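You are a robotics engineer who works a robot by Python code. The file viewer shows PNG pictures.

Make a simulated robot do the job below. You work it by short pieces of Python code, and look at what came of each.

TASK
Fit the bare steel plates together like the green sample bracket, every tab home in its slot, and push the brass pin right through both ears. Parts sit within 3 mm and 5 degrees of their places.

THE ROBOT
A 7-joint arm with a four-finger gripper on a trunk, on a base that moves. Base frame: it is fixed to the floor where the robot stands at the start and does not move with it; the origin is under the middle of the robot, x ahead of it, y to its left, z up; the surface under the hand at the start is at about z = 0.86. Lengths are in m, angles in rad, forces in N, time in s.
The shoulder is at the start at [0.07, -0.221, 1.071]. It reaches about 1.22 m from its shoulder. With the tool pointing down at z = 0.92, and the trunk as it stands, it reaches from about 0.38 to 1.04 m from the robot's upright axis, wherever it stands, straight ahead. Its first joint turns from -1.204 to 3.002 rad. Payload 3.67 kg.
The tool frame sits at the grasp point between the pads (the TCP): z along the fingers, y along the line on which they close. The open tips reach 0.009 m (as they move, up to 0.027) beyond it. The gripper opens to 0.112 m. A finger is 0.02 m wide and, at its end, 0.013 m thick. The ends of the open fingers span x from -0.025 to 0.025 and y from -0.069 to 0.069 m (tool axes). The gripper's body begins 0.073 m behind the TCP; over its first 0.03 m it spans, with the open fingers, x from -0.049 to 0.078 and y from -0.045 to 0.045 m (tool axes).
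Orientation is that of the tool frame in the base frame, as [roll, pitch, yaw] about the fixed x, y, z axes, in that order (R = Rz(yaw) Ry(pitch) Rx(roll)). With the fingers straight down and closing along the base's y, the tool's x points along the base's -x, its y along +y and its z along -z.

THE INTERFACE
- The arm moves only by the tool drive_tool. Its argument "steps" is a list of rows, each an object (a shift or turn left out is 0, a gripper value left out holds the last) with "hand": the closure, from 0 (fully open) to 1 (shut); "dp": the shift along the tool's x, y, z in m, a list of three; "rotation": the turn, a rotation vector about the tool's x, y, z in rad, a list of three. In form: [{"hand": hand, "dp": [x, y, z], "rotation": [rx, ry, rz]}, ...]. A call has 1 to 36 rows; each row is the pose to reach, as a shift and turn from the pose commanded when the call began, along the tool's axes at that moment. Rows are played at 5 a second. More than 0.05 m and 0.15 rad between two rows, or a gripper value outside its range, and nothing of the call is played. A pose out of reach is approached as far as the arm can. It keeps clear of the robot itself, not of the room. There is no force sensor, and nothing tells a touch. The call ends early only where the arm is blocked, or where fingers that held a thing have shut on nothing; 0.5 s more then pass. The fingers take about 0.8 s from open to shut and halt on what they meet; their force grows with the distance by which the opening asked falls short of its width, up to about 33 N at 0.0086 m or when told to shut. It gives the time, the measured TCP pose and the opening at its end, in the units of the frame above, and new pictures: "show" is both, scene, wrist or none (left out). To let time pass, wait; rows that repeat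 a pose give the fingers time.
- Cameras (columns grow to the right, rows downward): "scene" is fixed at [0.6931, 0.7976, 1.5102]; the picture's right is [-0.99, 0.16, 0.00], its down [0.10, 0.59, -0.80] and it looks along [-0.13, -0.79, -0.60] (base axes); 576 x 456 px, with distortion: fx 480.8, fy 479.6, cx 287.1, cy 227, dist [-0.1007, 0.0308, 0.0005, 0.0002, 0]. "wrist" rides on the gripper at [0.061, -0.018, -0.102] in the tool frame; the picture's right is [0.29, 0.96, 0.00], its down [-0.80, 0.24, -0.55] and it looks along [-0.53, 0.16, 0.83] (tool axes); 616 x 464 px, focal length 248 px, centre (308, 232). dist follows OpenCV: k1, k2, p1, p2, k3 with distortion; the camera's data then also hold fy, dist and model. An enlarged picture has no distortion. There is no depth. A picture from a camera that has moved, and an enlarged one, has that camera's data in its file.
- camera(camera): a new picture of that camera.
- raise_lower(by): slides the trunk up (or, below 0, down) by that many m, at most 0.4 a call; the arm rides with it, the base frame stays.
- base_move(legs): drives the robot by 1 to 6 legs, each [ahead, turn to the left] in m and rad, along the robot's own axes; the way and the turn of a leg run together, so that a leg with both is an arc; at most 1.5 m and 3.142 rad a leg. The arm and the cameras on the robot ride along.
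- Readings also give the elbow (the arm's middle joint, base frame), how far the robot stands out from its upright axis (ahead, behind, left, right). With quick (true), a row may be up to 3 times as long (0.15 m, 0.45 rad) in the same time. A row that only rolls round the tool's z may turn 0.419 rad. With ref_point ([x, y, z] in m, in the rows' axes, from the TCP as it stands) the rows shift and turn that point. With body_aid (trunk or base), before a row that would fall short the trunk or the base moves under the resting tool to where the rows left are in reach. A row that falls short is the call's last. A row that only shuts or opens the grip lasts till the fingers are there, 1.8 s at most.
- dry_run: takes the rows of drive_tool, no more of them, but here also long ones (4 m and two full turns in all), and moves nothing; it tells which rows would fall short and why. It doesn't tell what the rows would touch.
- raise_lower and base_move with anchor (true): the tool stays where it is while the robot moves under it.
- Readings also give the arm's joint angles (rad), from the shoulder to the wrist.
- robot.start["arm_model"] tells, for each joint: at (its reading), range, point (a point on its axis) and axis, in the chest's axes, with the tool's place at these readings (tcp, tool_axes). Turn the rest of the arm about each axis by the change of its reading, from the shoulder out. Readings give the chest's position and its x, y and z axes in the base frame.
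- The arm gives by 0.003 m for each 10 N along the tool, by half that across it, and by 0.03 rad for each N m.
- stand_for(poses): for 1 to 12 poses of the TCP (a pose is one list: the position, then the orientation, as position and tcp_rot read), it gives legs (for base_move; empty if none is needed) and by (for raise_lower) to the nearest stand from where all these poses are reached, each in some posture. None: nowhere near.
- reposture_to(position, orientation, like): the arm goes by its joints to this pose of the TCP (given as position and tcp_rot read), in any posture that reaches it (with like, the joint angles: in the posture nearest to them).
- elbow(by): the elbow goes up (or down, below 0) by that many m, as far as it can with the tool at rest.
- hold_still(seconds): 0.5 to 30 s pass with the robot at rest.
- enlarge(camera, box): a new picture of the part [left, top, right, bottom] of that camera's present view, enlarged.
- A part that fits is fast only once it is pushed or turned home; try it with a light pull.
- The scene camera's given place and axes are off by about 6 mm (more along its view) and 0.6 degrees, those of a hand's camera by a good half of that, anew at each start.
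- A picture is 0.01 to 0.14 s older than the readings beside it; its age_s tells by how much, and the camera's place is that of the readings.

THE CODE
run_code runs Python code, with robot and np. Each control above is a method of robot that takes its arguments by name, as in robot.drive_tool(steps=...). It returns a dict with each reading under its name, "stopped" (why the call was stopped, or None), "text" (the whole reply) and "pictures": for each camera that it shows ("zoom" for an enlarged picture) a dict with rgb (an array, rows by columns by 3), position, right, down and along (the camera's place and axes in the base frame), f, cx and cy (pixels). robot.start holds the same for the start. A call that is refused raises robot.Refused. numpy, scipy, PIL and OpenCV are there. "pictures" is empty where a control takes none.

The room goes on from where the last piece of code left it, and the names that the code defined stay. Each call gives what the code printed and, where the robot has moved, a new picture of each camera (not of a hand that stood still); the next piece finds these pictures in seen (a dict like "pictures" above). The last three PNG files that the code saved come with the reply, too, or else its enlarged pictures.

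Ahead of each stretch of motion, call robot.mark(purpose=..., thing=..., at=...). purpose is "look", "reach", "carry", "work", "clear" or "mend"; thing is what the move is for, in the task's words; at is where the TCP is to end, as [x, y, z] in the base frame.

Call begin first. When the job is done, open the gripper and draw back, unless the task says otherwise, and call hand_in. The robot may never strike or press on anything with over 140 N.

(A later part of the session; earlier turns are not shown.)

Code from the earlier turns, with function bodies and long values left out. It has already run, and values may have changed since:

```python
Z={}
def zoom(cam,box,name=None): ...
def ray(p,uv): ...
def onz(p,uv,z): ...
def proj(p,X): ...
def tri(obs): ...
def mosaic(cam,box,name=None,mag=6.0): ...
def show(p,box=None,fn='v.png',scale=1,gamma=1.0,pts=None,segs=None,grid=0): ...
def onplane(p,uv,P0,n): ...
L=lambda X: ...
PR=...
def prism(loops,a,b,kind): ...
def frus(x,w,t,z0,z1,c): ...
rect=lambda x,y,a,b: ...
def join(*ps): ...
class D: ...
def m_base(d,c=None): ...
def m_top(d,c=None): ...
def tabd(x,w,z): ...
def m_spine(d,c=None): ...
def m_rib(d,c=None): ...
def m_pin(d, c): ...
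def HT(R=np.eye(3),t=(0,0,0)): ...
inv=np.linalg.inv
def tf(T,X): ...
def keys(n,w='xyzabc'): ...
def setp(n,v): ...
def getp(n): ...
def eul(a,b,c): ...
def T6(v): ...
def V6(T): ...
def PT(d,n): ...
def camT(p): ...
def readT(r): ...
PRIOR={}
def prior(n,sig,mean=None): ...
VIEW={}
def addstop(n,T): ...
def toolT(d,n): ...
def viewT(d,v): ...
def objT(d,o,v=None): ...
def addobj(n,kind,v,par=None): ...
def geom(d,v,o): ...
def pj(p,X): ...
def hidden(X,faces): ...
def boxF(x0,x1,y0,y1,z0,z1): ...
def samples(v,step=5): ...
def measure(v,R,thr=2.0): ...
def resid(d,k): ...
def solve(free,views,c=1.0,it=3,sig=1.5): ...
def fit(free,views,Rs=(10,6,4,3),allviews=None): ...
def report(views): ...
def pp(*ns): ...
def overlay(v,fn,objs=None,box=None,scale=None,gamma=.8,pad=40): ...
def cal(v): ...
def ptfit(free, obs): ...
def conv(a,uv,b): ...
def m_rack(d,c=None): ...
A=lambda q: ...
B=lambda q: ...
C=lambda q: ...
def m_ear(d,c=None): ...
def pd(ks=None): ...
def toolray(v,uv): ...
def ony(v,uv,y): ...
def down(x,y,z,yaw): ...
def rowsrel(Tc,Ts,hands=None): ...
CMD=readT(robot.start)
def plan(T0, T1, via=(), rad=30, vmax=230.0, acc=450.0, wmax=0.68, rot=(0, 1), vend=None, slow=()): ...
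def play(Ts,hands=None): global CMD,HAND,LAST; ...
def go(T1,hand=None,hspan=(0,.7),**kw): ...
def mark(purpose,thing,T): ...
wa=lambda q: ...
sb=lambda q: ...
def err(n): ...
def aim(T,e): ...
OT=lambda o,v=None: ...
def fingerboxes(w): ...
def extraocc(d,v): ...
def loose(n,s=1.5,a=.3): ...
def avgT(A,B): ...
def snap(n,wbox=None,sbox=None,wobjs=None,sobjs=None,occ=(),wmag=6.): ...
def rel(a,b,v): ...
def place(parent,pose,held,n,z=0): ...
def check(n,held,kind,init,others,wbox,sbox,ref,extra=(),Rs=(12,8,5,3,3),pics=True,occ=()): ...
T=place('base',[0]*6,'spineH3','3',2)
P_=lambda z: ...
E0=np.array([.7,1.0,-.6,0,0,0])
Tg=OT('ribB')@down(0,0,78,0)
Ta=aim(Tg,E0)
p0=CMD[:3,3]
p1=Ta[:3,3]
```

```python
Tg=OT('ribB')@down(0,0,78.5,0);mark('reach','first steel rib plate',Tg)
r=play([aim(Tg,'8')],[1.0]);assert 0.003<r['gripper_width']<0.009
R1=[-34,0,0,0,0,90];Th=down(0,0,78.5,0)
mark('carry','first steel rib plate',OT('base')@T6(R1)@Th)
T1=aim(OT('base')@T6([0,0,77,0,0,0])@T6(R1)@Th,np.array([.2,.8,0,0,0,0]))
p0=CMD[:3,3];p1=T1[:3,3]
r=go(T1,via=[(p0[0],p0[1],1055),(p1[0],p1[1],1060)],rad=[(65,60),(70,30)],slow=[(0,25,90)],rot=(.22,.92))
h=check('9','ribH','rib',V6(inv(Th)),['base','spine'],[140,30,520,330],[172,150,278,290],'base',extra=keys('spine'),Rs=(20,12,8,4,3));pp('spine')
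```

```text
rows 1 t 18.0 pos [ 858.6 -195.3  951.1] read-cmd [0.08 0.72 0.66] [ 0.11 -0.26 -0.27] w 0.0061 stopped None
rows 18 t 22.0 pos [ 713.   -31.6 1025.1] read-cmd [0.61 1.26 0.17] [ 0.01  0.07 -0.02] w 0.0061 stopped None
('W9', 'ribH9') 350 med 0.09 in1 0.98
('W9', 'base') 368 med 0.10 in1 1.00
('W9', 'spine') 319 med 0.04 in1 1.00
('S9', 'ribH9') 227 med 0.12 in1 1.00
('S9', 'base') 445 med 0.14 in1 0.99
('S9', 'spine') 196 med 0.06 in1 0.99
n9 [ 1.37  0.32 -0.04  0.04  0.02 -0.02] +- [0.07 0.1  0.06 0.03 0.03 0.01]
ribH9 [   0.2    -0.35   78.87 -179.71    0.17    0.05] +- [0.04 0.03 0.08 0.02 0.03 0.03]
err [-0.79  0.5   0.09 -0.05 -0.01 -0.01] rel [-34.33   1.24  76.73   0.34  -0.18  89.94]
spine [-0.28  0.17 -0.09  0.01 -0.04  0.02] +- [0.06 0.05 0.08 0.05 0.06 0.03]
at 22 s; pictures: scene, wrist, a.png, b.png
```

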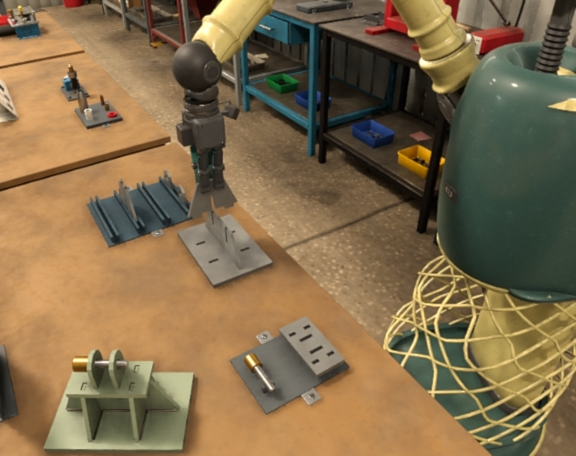

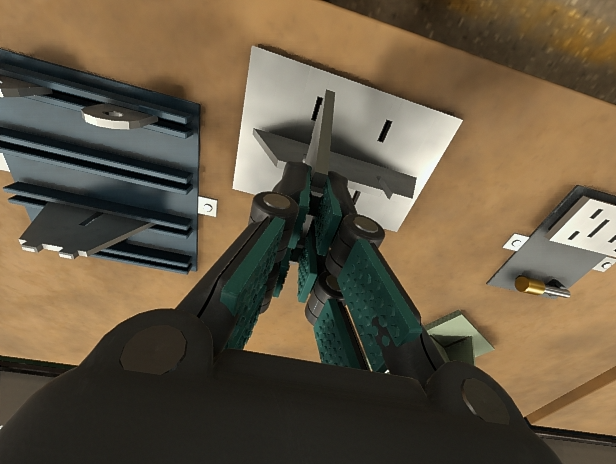

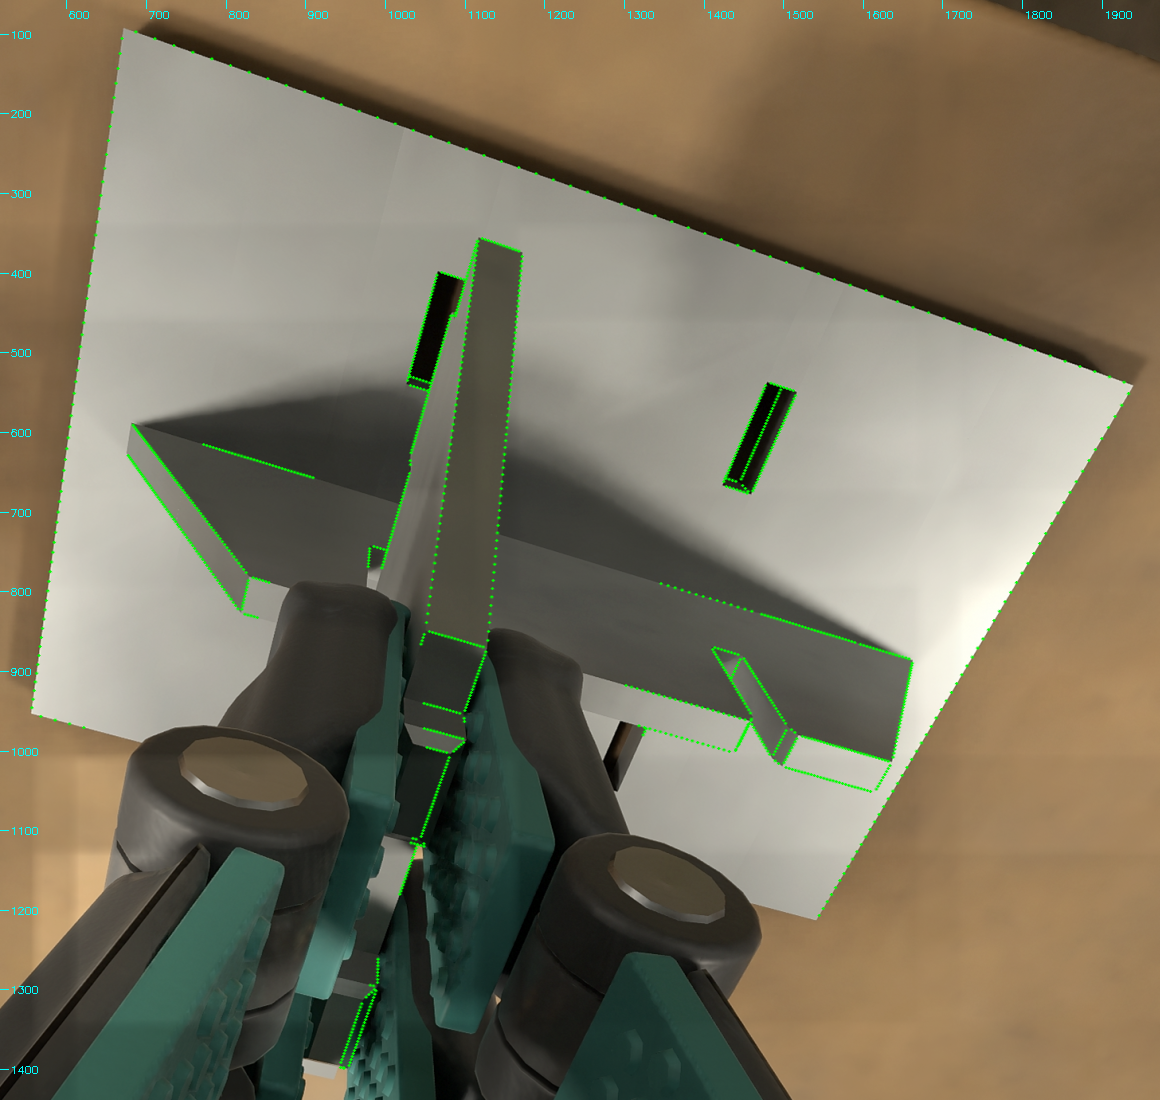

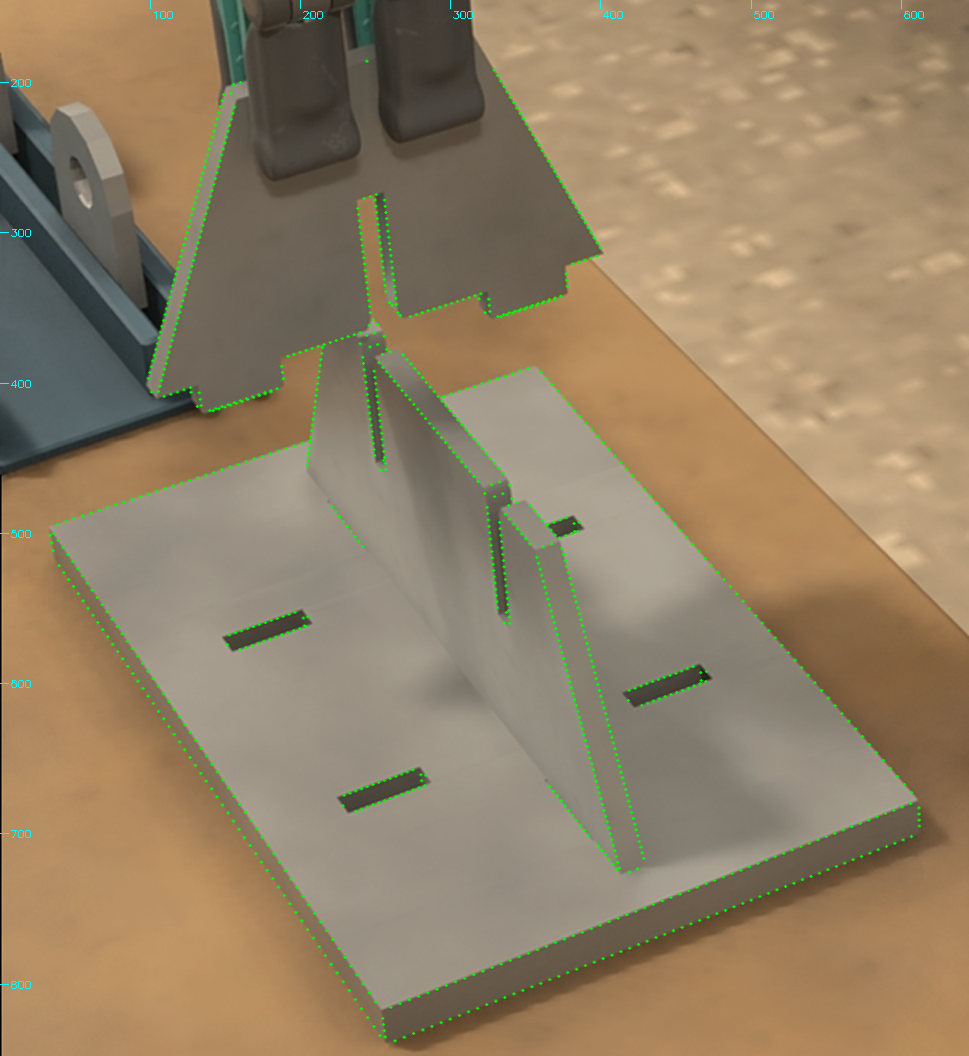

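```python
mosaic('wrist',[480,175,616,320],'W9b');VIEW['W9b']=dict(stop='9',objs=['topT','pinT'])
fit(keys('topT','xyzc')+keys('pinT','xyzc'),['W9b'],Rs=(15,10,5,3),allviews=['W9b','S0']);report(['W9b']);pp('topT','pinT')
overlay('W9b','c.png')
R1=[-34.15,.15,0,0,0,90]
P_=lambda z:place('base',R1,'ribH9','9',z)
mark('work','first steel rib plate',P_(0))
r=play([P_(z) for z in(75,72.5,70,67,62,54,44,34,26,20,16,13)])
h=check('10','ribH','rib',getp('ribH9'),['base','spine'],[140,0,560,330],[172,180,278,290],'base',extra=keys('spine'),Rs=(16,10,6,3));pp('spine')
```

```text
('W9b', 'topT') 394 med 0.18 in1 0.98
('W9b', 'pinT') 137 med 0.35 in1 0.91
topT [569.11 298.91 881.56   0.     0.   113.26] +- [0.02 0.02 0.02 0.   0.   0.03]
pinT [663.49 331.39 878.49   0.     0.   113.19] +- [0.04 0.09 0.06 0.   0.   0.09]
rows 12 t 25.3 pos [714.6 -32.2 961.5] read-cmd [1.32 0.61 0.3 ] [-0.04  0.05  0.04] w 0.0061 stopped None
('W10', 'ribH10') 339 med 0.07 in1 0.98
('W10', 'base') 325 med 0.11 in1 0.99
('W10', 'spine') 354 med 0.07 in1 1.00
('S10', 'ribH10') 168 med 0.09 in1 0.99
('S10', 'base') 410 med 0.13 in1 0.99
('S10', 'spine') 166 med 0.06 in1 0.99
n10 [ 1.05 -0.11 -0.52 -0.01  0.02  0.07] +- [0.05 0.06 0.05 0.03 0.03 0.01]
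ribH10 [   0.18   -0.34   78.85 -179.72    0.14    0.04] +- [0.04 0.03 0.08 0.02 0.03 0.03]
err [ 0.43  0.61  0.78 -0.05  0.06 -0.06] rel [-34.45  -0.96  13.7   -0.04  -0.04  89.96]
spine [-0.29 -0.17  0.03  1.4   0.02  0.09] +- [0.03 0.04 0.05 0.05 0.04 0.02]
at 25 s; pictures: scene, wrist, c.png, a.png, b.png
```

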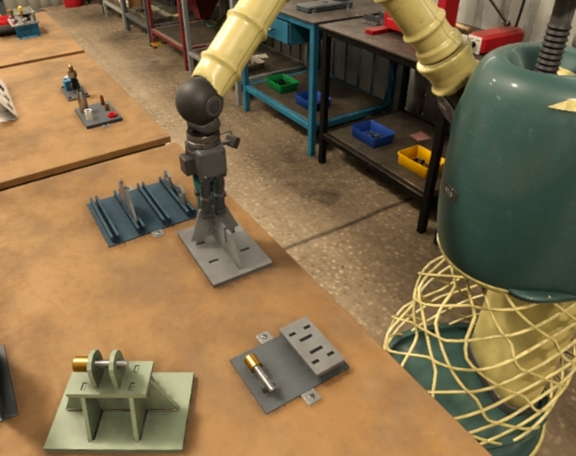

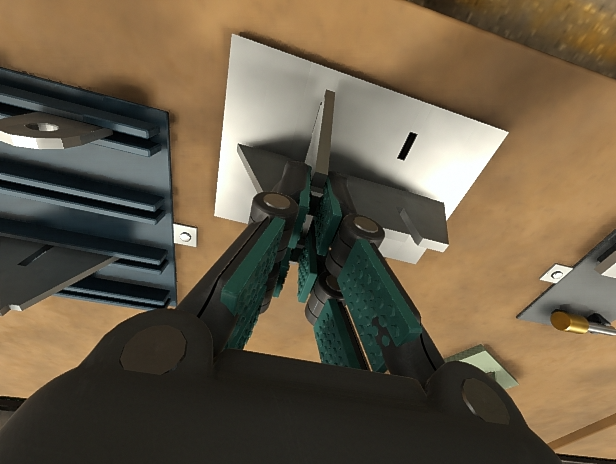

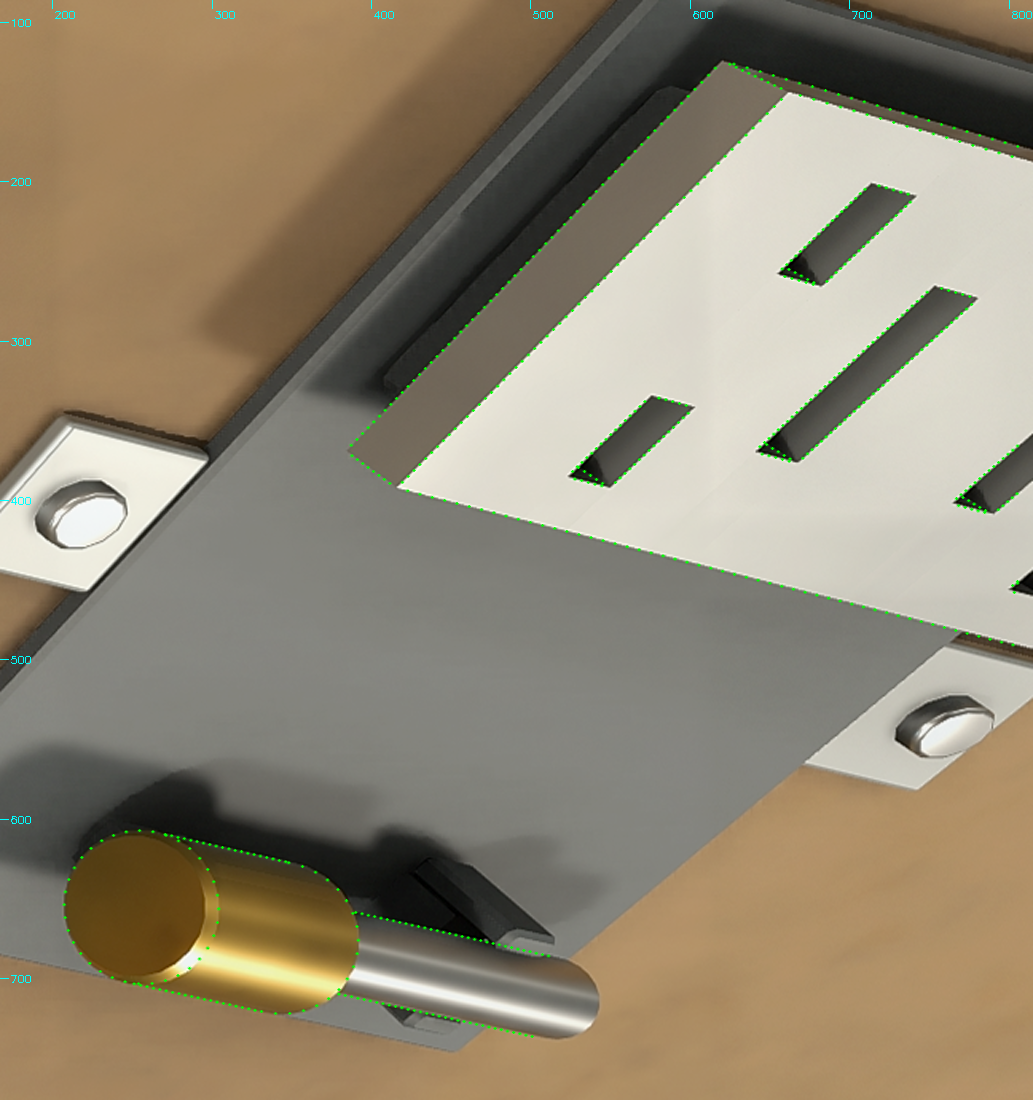

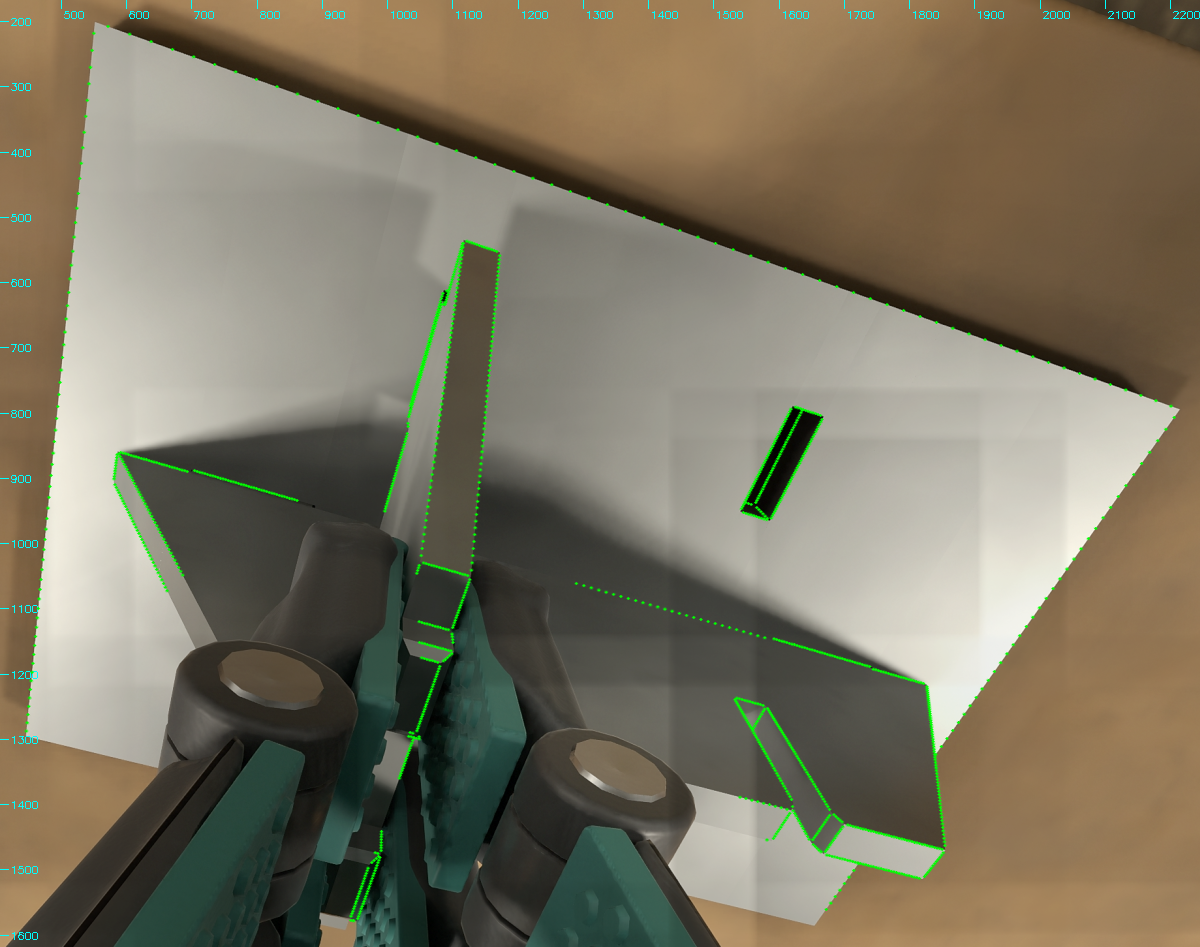

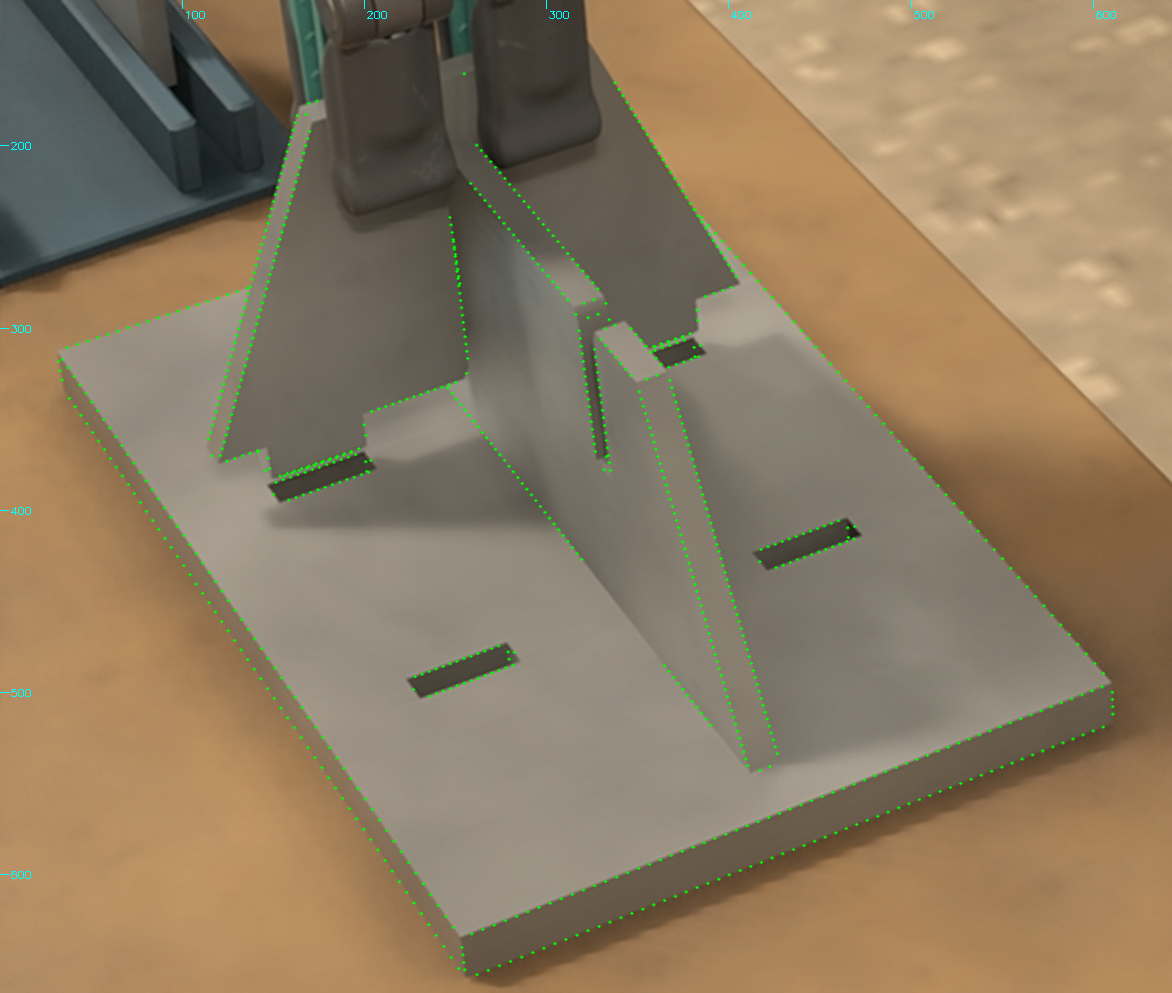

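```python
R1=[-34,0,0,0,0,90]
P_=lambda z:place('base',R1,'ribH10','10',z)
mark('work','first steel rib plate',P_(0))
r=play([P_(z) for z in(12,10,8,5,1,-2.5,-4.5)])
h=check('11','ribH','rib',getp('ribH10'),['base','spine'],[190,0,540,330],[172,195,278,290],'base',extra=keys('spine'),Rs=(16,10,6,3),pics=False)
PR['spine.a']=0;fit(keys('spine'),['W11','S11'],Rs=(14,8,4,3));pp('spine');report(['W11','S11']);show(Z['S11'],None,'a.png',1.5,gamma=.8)
```

```text
rows 7 t 26.9 pos [714.6 -31.7 946.9] read-cmd [2.45 1.01 3.9 ] [-0.08 -0.05 -0.  ] w 0.0061 stopped None
('W11', 'ribH11') 282 med 0.08 in1 0.99
('W11', 'base') 353 med 0.11 in1 0.94
('W11', 'spine') 363 med 0.07 in1 1.00
('S11', 'ribH11') 116 med 0.04 in1 1.00
('S11', 'base') 391 med 0.11 in1 0.99
('S11', 'spine') 179 med 0.05 in1 0.99
n11 [ 1.06  0.25 -0.51  0.01  0.01  0.02] +- [0.05 0.05 0.04 0.03 0.03 0.01]
ribH11 [   0.16   -0.25   78.92 -179.79    0.16    0.02] +- [0.08 0.06 0.11 0.04 0.06 0.04]
err [ 0.75  0.55  5.25 -0.07  0.   -0.11] rel [-34.14  -0.35  -0.1   -0.03   0.03  89.97]
spine [-0.28 -0.05 -0.06 -0.   -0.02 -0.05] +- [0.04 0.06 0.04 0.04 0.03 0.03]
('W11', 'ribH11') 286 med 0.08 in1 0.99
('W11', 'base') 352 med 0.11 in1 0.95
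('W11', 'spine') 363 med 0.07 in1 1.00
('S11', 'ribH11') 116 med 0.04 in1 1.00
('S11', 'base') 391 med 0.11 in1 0.99
('S11', 'spine') 178 med 0.05 in1 0.99
at 27 s; pictures: scene, wrist, a.png
```

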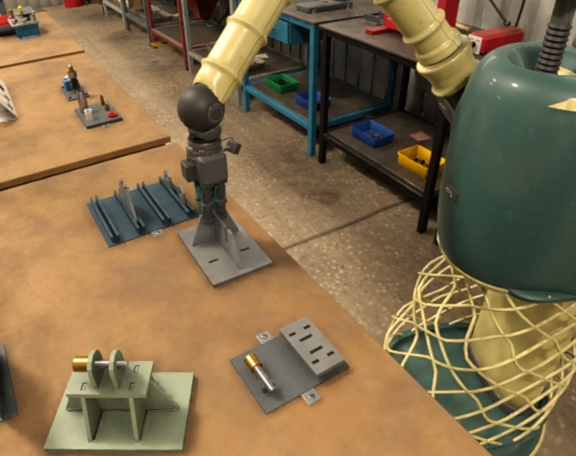

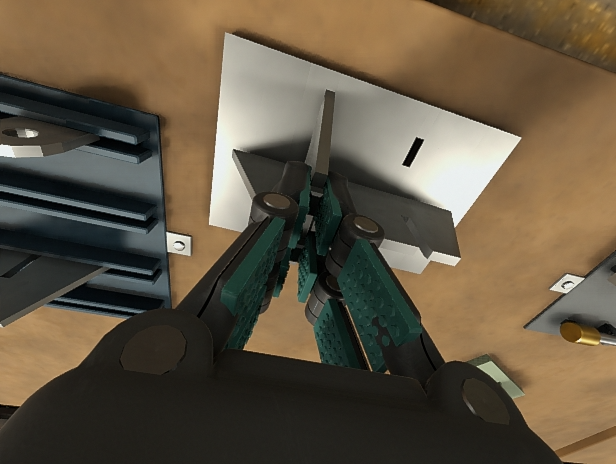

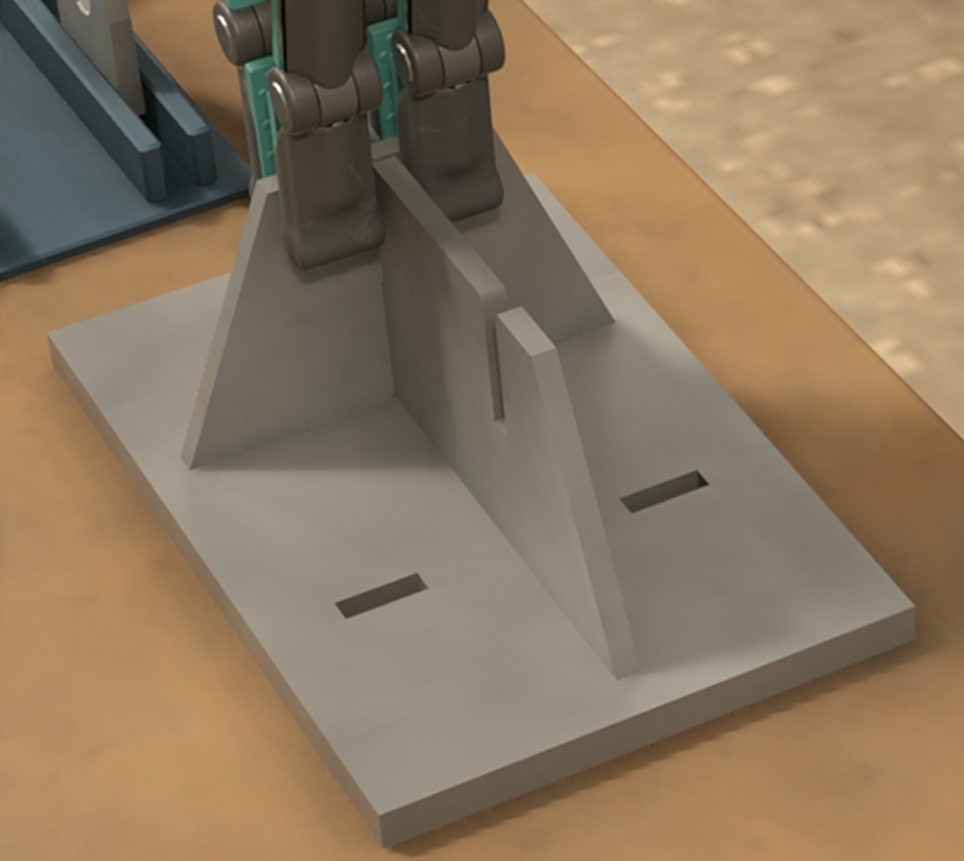

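```python
addobj('rib1','rib',rel('base','ribH11','W11'),'base')
mark('clear','first steel rib plate',P_(50))
r=play([P_(-.7)],[.7])
E0=np.array([.2,1.0,.3,0,0,0])
Tg=OT('ribA')@down(0,0,78.7,0);mark('reach','second steel rib plate',Tg);Ta=aim(Tg,E0)
p0=CMD[:3,3];p1=Ta[:3,3]
r=go(Ta,via=[(p0[0],p0[1],1025),(p1[0],p1[1],1025)],rad=[(42,70),(70,40)],slow=[(0,25,100),(-30,0,100)],rot=(.13,.88))
snap('12',[80,0,400,320],[172,195,278,290],['ribA','earA','earB'],['base','spine','rib1'],['rack'])
fit(keys('n12'),['W12','S12'],Rs=(20,12,6,3,3));report(['W12','S12']);pp('n12');print(err('12'),V6(inv(toolT(D(PR),'12'))@OT('ribA')))
overlay('W12','a.png',scale=.5)
```

```text
rows 1 t 27.8 pos [713.5 -31.8 946.4] read-cmd [ 1.35  0.91 -0.4 ] [ 0.03 -0.01 -0.  ] w 0.0342 stopped None
rows 18 t 31.8 pos [ 914.2 -173.5  950.4] read-cmd [ 1.16 -1.41 -0.39] [ 0.21 -0.05  0.14] w 0.0342 stopped None
('W12', 'ribA') 653 med 0.08 in1 0.99
('W12', 'earA') 261 med 0.77 in1 0.62
('W12', 'earB') 385 med 0.17 in1 0.93
('S12', 'base') 396 med 0.11 in1 0.99
('S12', 'spine') 198 med 0.07 in1 0.99
('S12', 'rib1') 175 med 0.08 in1 0.99
n12 [ 0.56 -0.06 -0.04 -0.06  0.01 -0.  ] +- [0.02 0.01 0.03 0.01 0.01 0.01]
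[ 0.956   0.1707 -0.0063  0.2391 -0.1166  0.1756] [   0.8255   -0.6383   78.3946 -179.7985   -0.1736    0.1752]
at 32 s; pictures: scene, wrist, a.png
```

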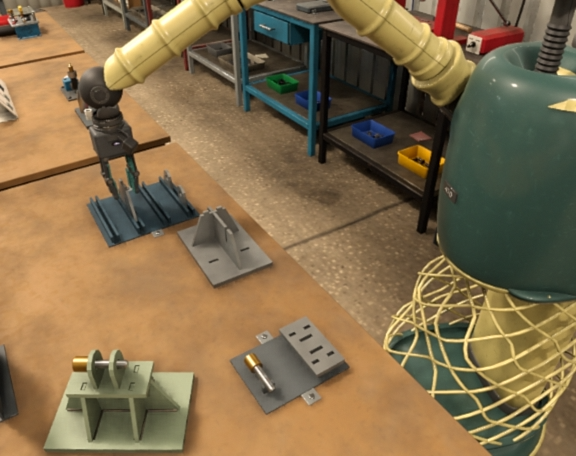

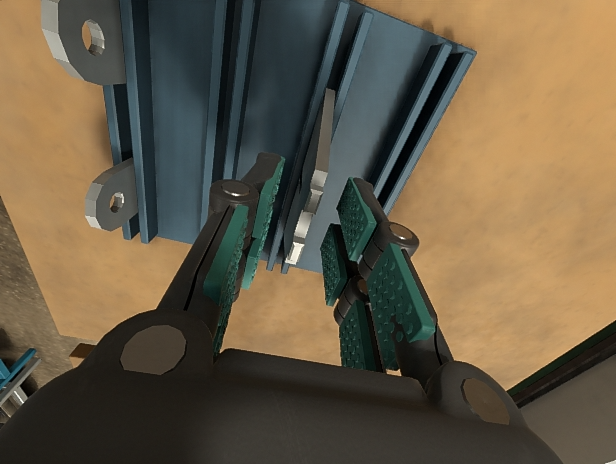

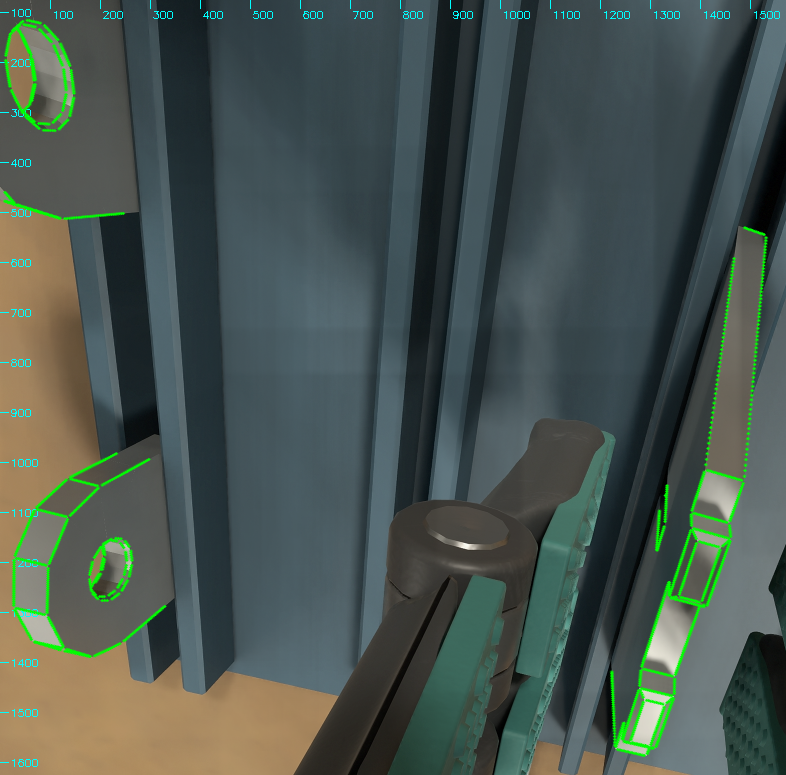

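```python
Tg=OT('ribA')@down(0,0,78.4,0);mark('reach','second steel rib plate',Tg)
r=play([aim(Tg,'12')],[1.0]);assert 0.003<r['gripper_width']<0.009
R2=[33.85,0,0,0,0,90];Th=down(0,0,78.5,0)
mark('carry','second steel rib plate',OT('base')@T6(R2)@Th)
T1=aim(OT('base')@T6([0,0,77,0,0,0])@T6(R2)@Th,np.array([-.3,.6,0,0,0,0]))
p0=CMD[:3,3];p1=T1[:3,3]
r=go(T1,via=[(p0[0],p0[1],1052),(p1[0],p1[1],1064)],rad=[(65,70),(70,30)],slow=[(0,25,90)],rot=(.18,.92))
h=check('13','ribH','rib',V6(inv(Th)),['base','spine','rib1'],[150,10,430,300],[172,165,278,290],'base',extra=keys('spine')+keys('rib1'),Rs=(20,12,8,4,3));pp('spine','rib1')
```

```text
rows 1 t 32.4 pos [ 912.6 -169.8  951.6] read-cmd [0.31 1.46 0.8 ] [-0.1  -0.2  -0.09] w 0.0059 stopped None
rows 19 t 36.6 pos [ 687.5   31.6 1024.9] read-cmd [-0.29  1.22 -0.03] [-0.05  0.23 -0.19] w 0.0059 stopped None
('W13', 'ribH13') 268 med 0.07 in1 0.99
('W13', 'base') 330 med 0.06 in1 1.00
('W13', 'spine') 323 med 0.06 in1 0.99
('W13', 'rib1') 489 med 0.13 in1 0.99
('S13', 'ribH13') 235 med 0.09 in1 0.98
('S13', 'base') 368 med 0.17 in1 0.99
('S13', 'spine') 155 med 0.06 in1 0.99
('S13', 'rib1') 101 med 0.06 in1 0.99
n13 [ 0.24 -0.04  0.46  0.   -0.03 -0.  ] +- [0.08 0.1  0.05 0.03 0.03 0.01]
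ribH13 [  -0.7    -0.22   78.5  -179.83    0.28    0.03] +- [0.04 0.04 0.09 0.03 0.04 0.04]
err [-0.38  0.94 -0.15 -0.04  0.2  -0.2 ] rel [34.03 -0.48 76.85  0.14 -0.48 89.78]
spine [-0.3  -0.04 -0.03 -0.   -0.03 -0.06] +- [0.04 0.04 0.07 0.04 0.05 0.03]
rib1 [-34.18  -0.3   -0.07  -0.04   0.01  89.98] +- [0.06 0.07 0.12 0.05 0.05 0.04]
at 37 s; pictures: scene, wrist, a.png, b.png
```

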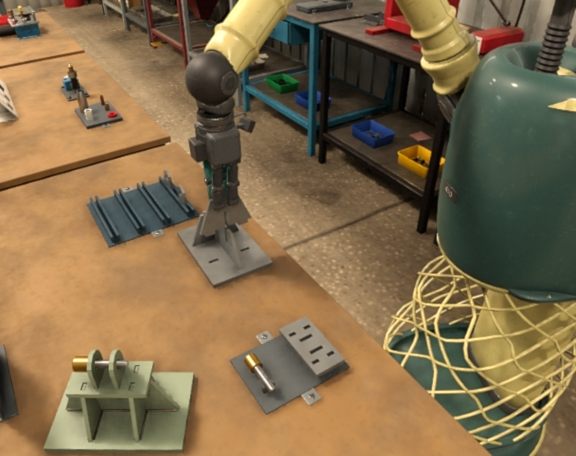

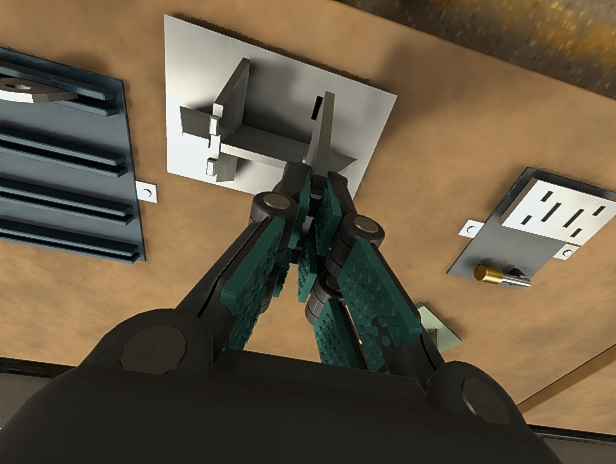

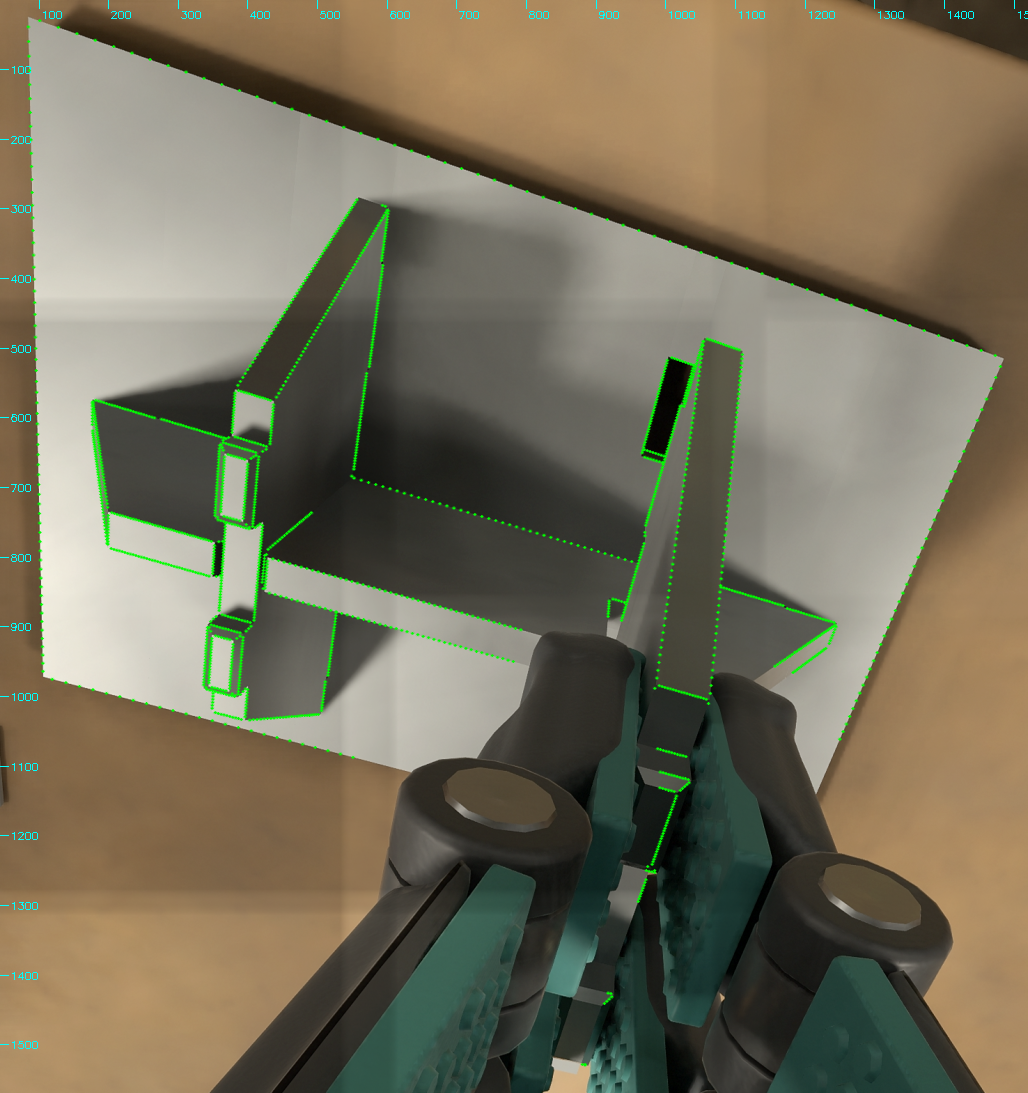

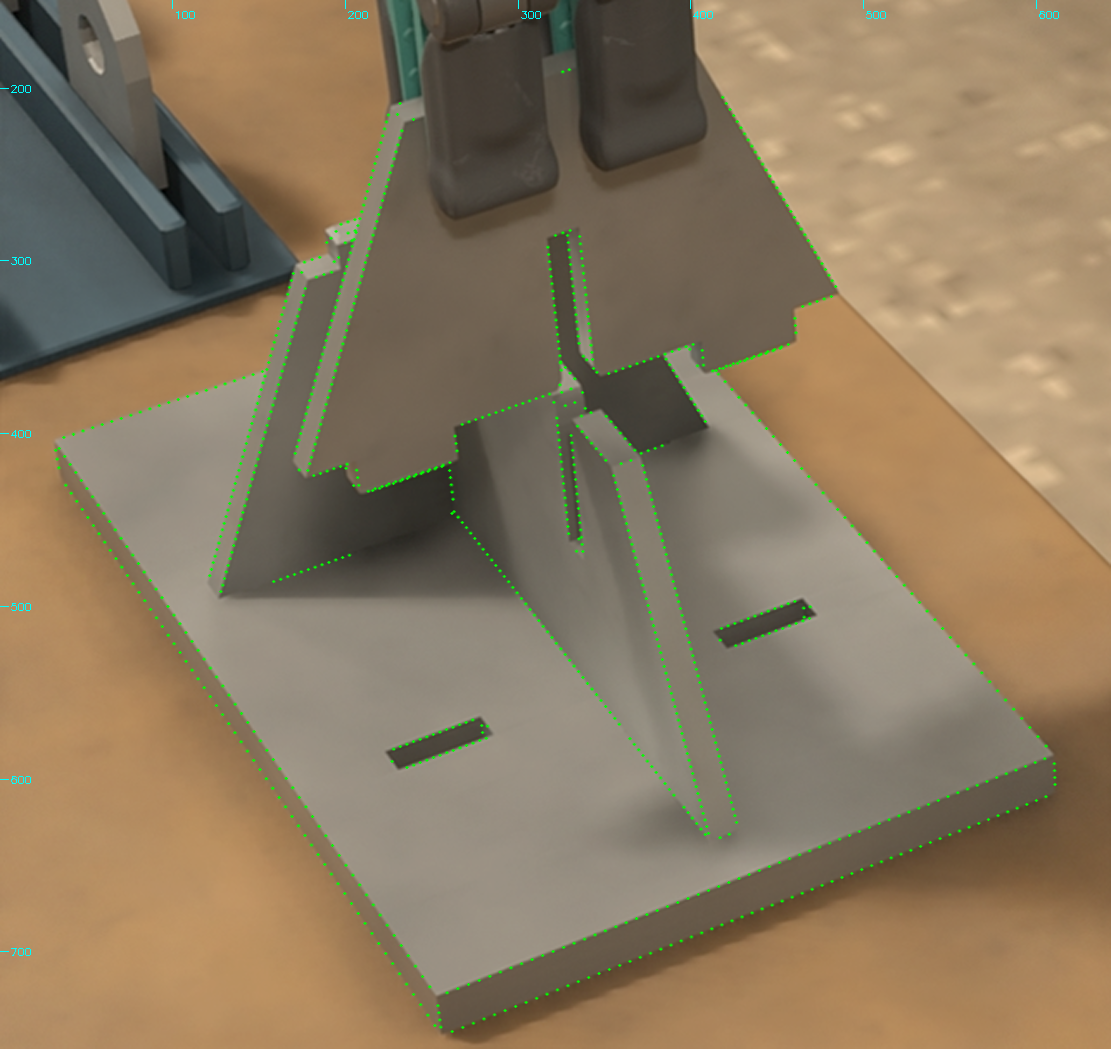

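```python
mosaic('wrist',[440,160,616,300],'W13b');VIEW['W13b']=dict(stop='13',objs=['topT','pinT'])
R2=[33.8,-.1,0,0,0,90];ea=err('13');eb=np.array([.3,.8,.5,-.05,.08,-.1])
P_=lambda z:place('base',R2,'ribH13',ea+(eb-ea)*np.clip((77-z)/45,0,1),z)
mark('work','second steel rib plate',P_(0))
r=play([P_(z) for z in(75,72.5,70,67,62,54,44,34,25,18,13,10,7.5,4.5,1,-2.5,-4.5)])
h=check('14','ribH','rib',getp('ribH13'),['base','spine','rib1'],[60,0,450,300],[172,195,278,290],'base',extra=keys('spine')+keys('rib1'),Rs=(16,10,6,3),pics=False)
pp('spine','rib1');show(Z['S14'],None,'a.png',1.5,gamma=.8)
```

```text
rows 17 t 40.3 pos [687.7  31.2 948.6] read-cmd [1.4  1.45 5.68] [-0.06 -0.12  0.08] w 0.0059 stopped None
('W14', 'ribH14') 315 med 0.08 in1 0.98
('W14', 'base') 190 med 0.06 in1 0.99
('W14', 'spine') 367 med 0.07 in1 0.99
('W14', 'rib1') 725 med 0.15 in1 0.98
('S14', 'ribH14') 115 med 0.05 in1 1.00
('S14', 'base') 324 med 0.10 in1 1.00
('S14', 'spine') 108 med 0.09 in1 1.00
('S14', 'rib1') 94 med 0.06 in1 1.00
n14 [ 0.94  0.22  0.13 -0.05  0.01 -0.04] +- [0.05 0.05 0.04 0.03 0.03 0.01]
ribH14 [  -0.62    0.03   78.49 -180.1     0.38    0.04] +- [0.04 0.04 0.11 0.03 0.04 0.04]
err [ 0.55  0.63  4.96  0.02 -0.01  0.1 ] rel [33.84 -0.33 -0.03 -0.31  0.   90.19]
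spine [-0.32 -0.04 -0.04  0.01 -0.01  0.01] +- [0.03 0.03 0.04 0.04 0.03 0.02]
rib1 [-34.18   0.1   -0.08  -0.03  -0.02  89.97] +- [0.06 0.07 0.06 0.04 0.05 0.03]
at 40 s; pictures: scene, wrist, a.png
```

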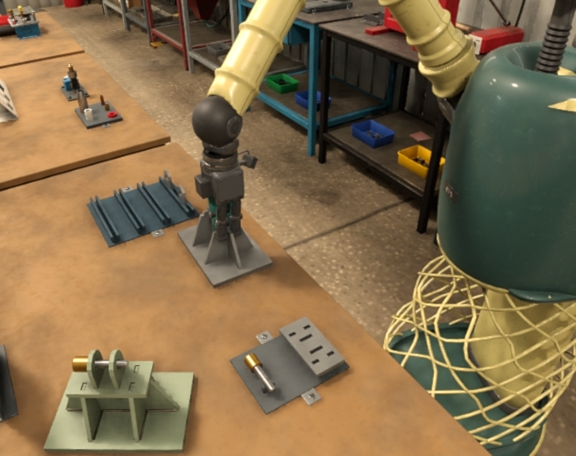

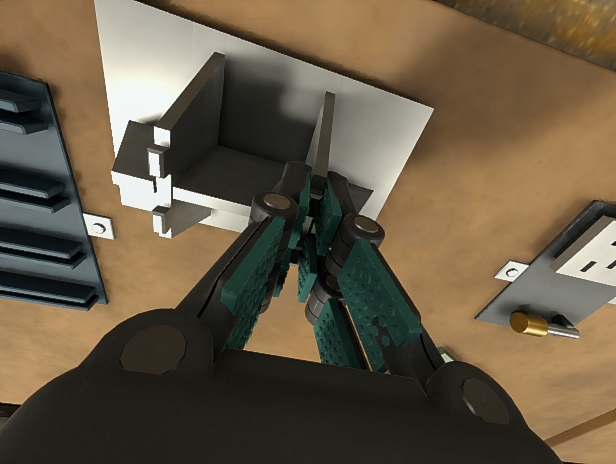

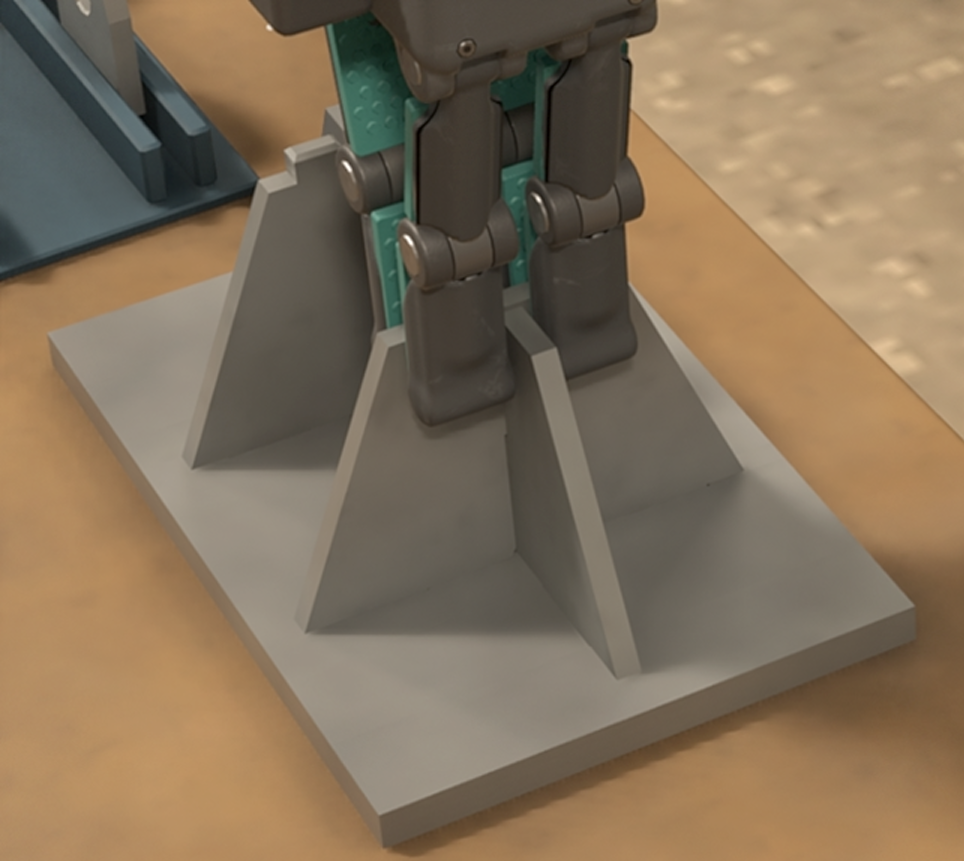

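```python
addobj('rib2','rib',rel('base','ribH14','W14'),'base')
PR['pL']=52.5;PRIOR['pL']=(52,3)
fit(keys('topT','xyzc')+keys('pinT','xyzc')+['pL','pc','pcL','hL','hR'],['W13b','W9b','S0'],Rs=(6,4,3));report(['W13b']);pp('topT','pinT');pd(['pL','pc','pcL','hL','hR'])
mark('clear','second steel rib plate',P_(50))
r=play([P_(-.7)],[.7])
E0=np.array([.2,.8,.3,0,0,0])
Tg=OT('topT')@down(0,0,12.5,0);mark('reach','steel top plate',Tg);Ta=aim(Tg,E0)
p0=CMD[:3,3];p1=Ta[:3,3]
r=go(Ta,via=[(p0[0],p0[1],1030),(p1[0],p1[1],985)],rad=[(45,70),(90,55)],slow=[(0,25,100),(-25,0,80)],rot=(.11,.86),hand=.29,hspan=(.25,.7))
snap('15',[160,0,616,320],[172,195,278,290],['topT','pinT'],['base','spine','rib1','rib2'])
fit(keys('n15'),['W15','S15'],Rs=(20,12,6,3,3));report(['W15','S15']);pp('n15');print(err('15'),V6(inv(toolT(D(PR),'15'))@OT('topT')))
overlay('W15','a.png')
```

```text
('W13b', 'topT') 631 med 0.19 in1 0.98
('W13b', 'pinT') 148 med 0.24 in1 0.92
topT [569.02 298.9  881.59   0.     0.   113.34] +- [0.02 0.02 0.02 0.   0.   0.02]
pinT [663.47 331.45 878.45   0.     0.   113.25] +- [0.04 0.09 0.05 0.   0.   0.06]
{'pL': (52.0, 2.99), 'pc': (1.5, 1.0), 'pcL': (2.5, 1.0), 'hL': (23.08, 0.09), 'hR': (10.97, 0.03)}
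rows 1 t 41.1 pos [687.1  29.  946.1] read-cmd [ 0.8  -0.75 -0.62] [-0.06 -0.12  0.08] w 0.0342 stopped None
rows 19 t 46.7 pos [570.2 300.8 894.7] read-cmd [1.38 2.7  0.91] [-0.2  -0.12  0.05] w 0.0779 stopped None
('W15', 'topT') 1094 med 0.16 in1 0.98
('W15', 'pinT') 65 med 0.56 in1 0.88
('S15', 'base') 358 med 0.08 in1 1.00
('S15', 'spine') 201 med 0.08 in1 1.00
('S15', 'rib1') 158 med 0.07 in1 0.99
('S15', 'rib2') 193 med 0.28 in1 0.98
n15 [ 0.53 -0.47 -0.28 -0.    0.01  0.01] +- [0.01 0.01 0.02 0.02 0.02 0.01]
[ 0.5801  1.9749  0.5051 -0.1988 -0.0996  0.0053] [  -0.8789   -0.8174   12.7084 -179.9873    0.222     0.0053]
at 47 s; pictures: scene, wrist, a.png
```

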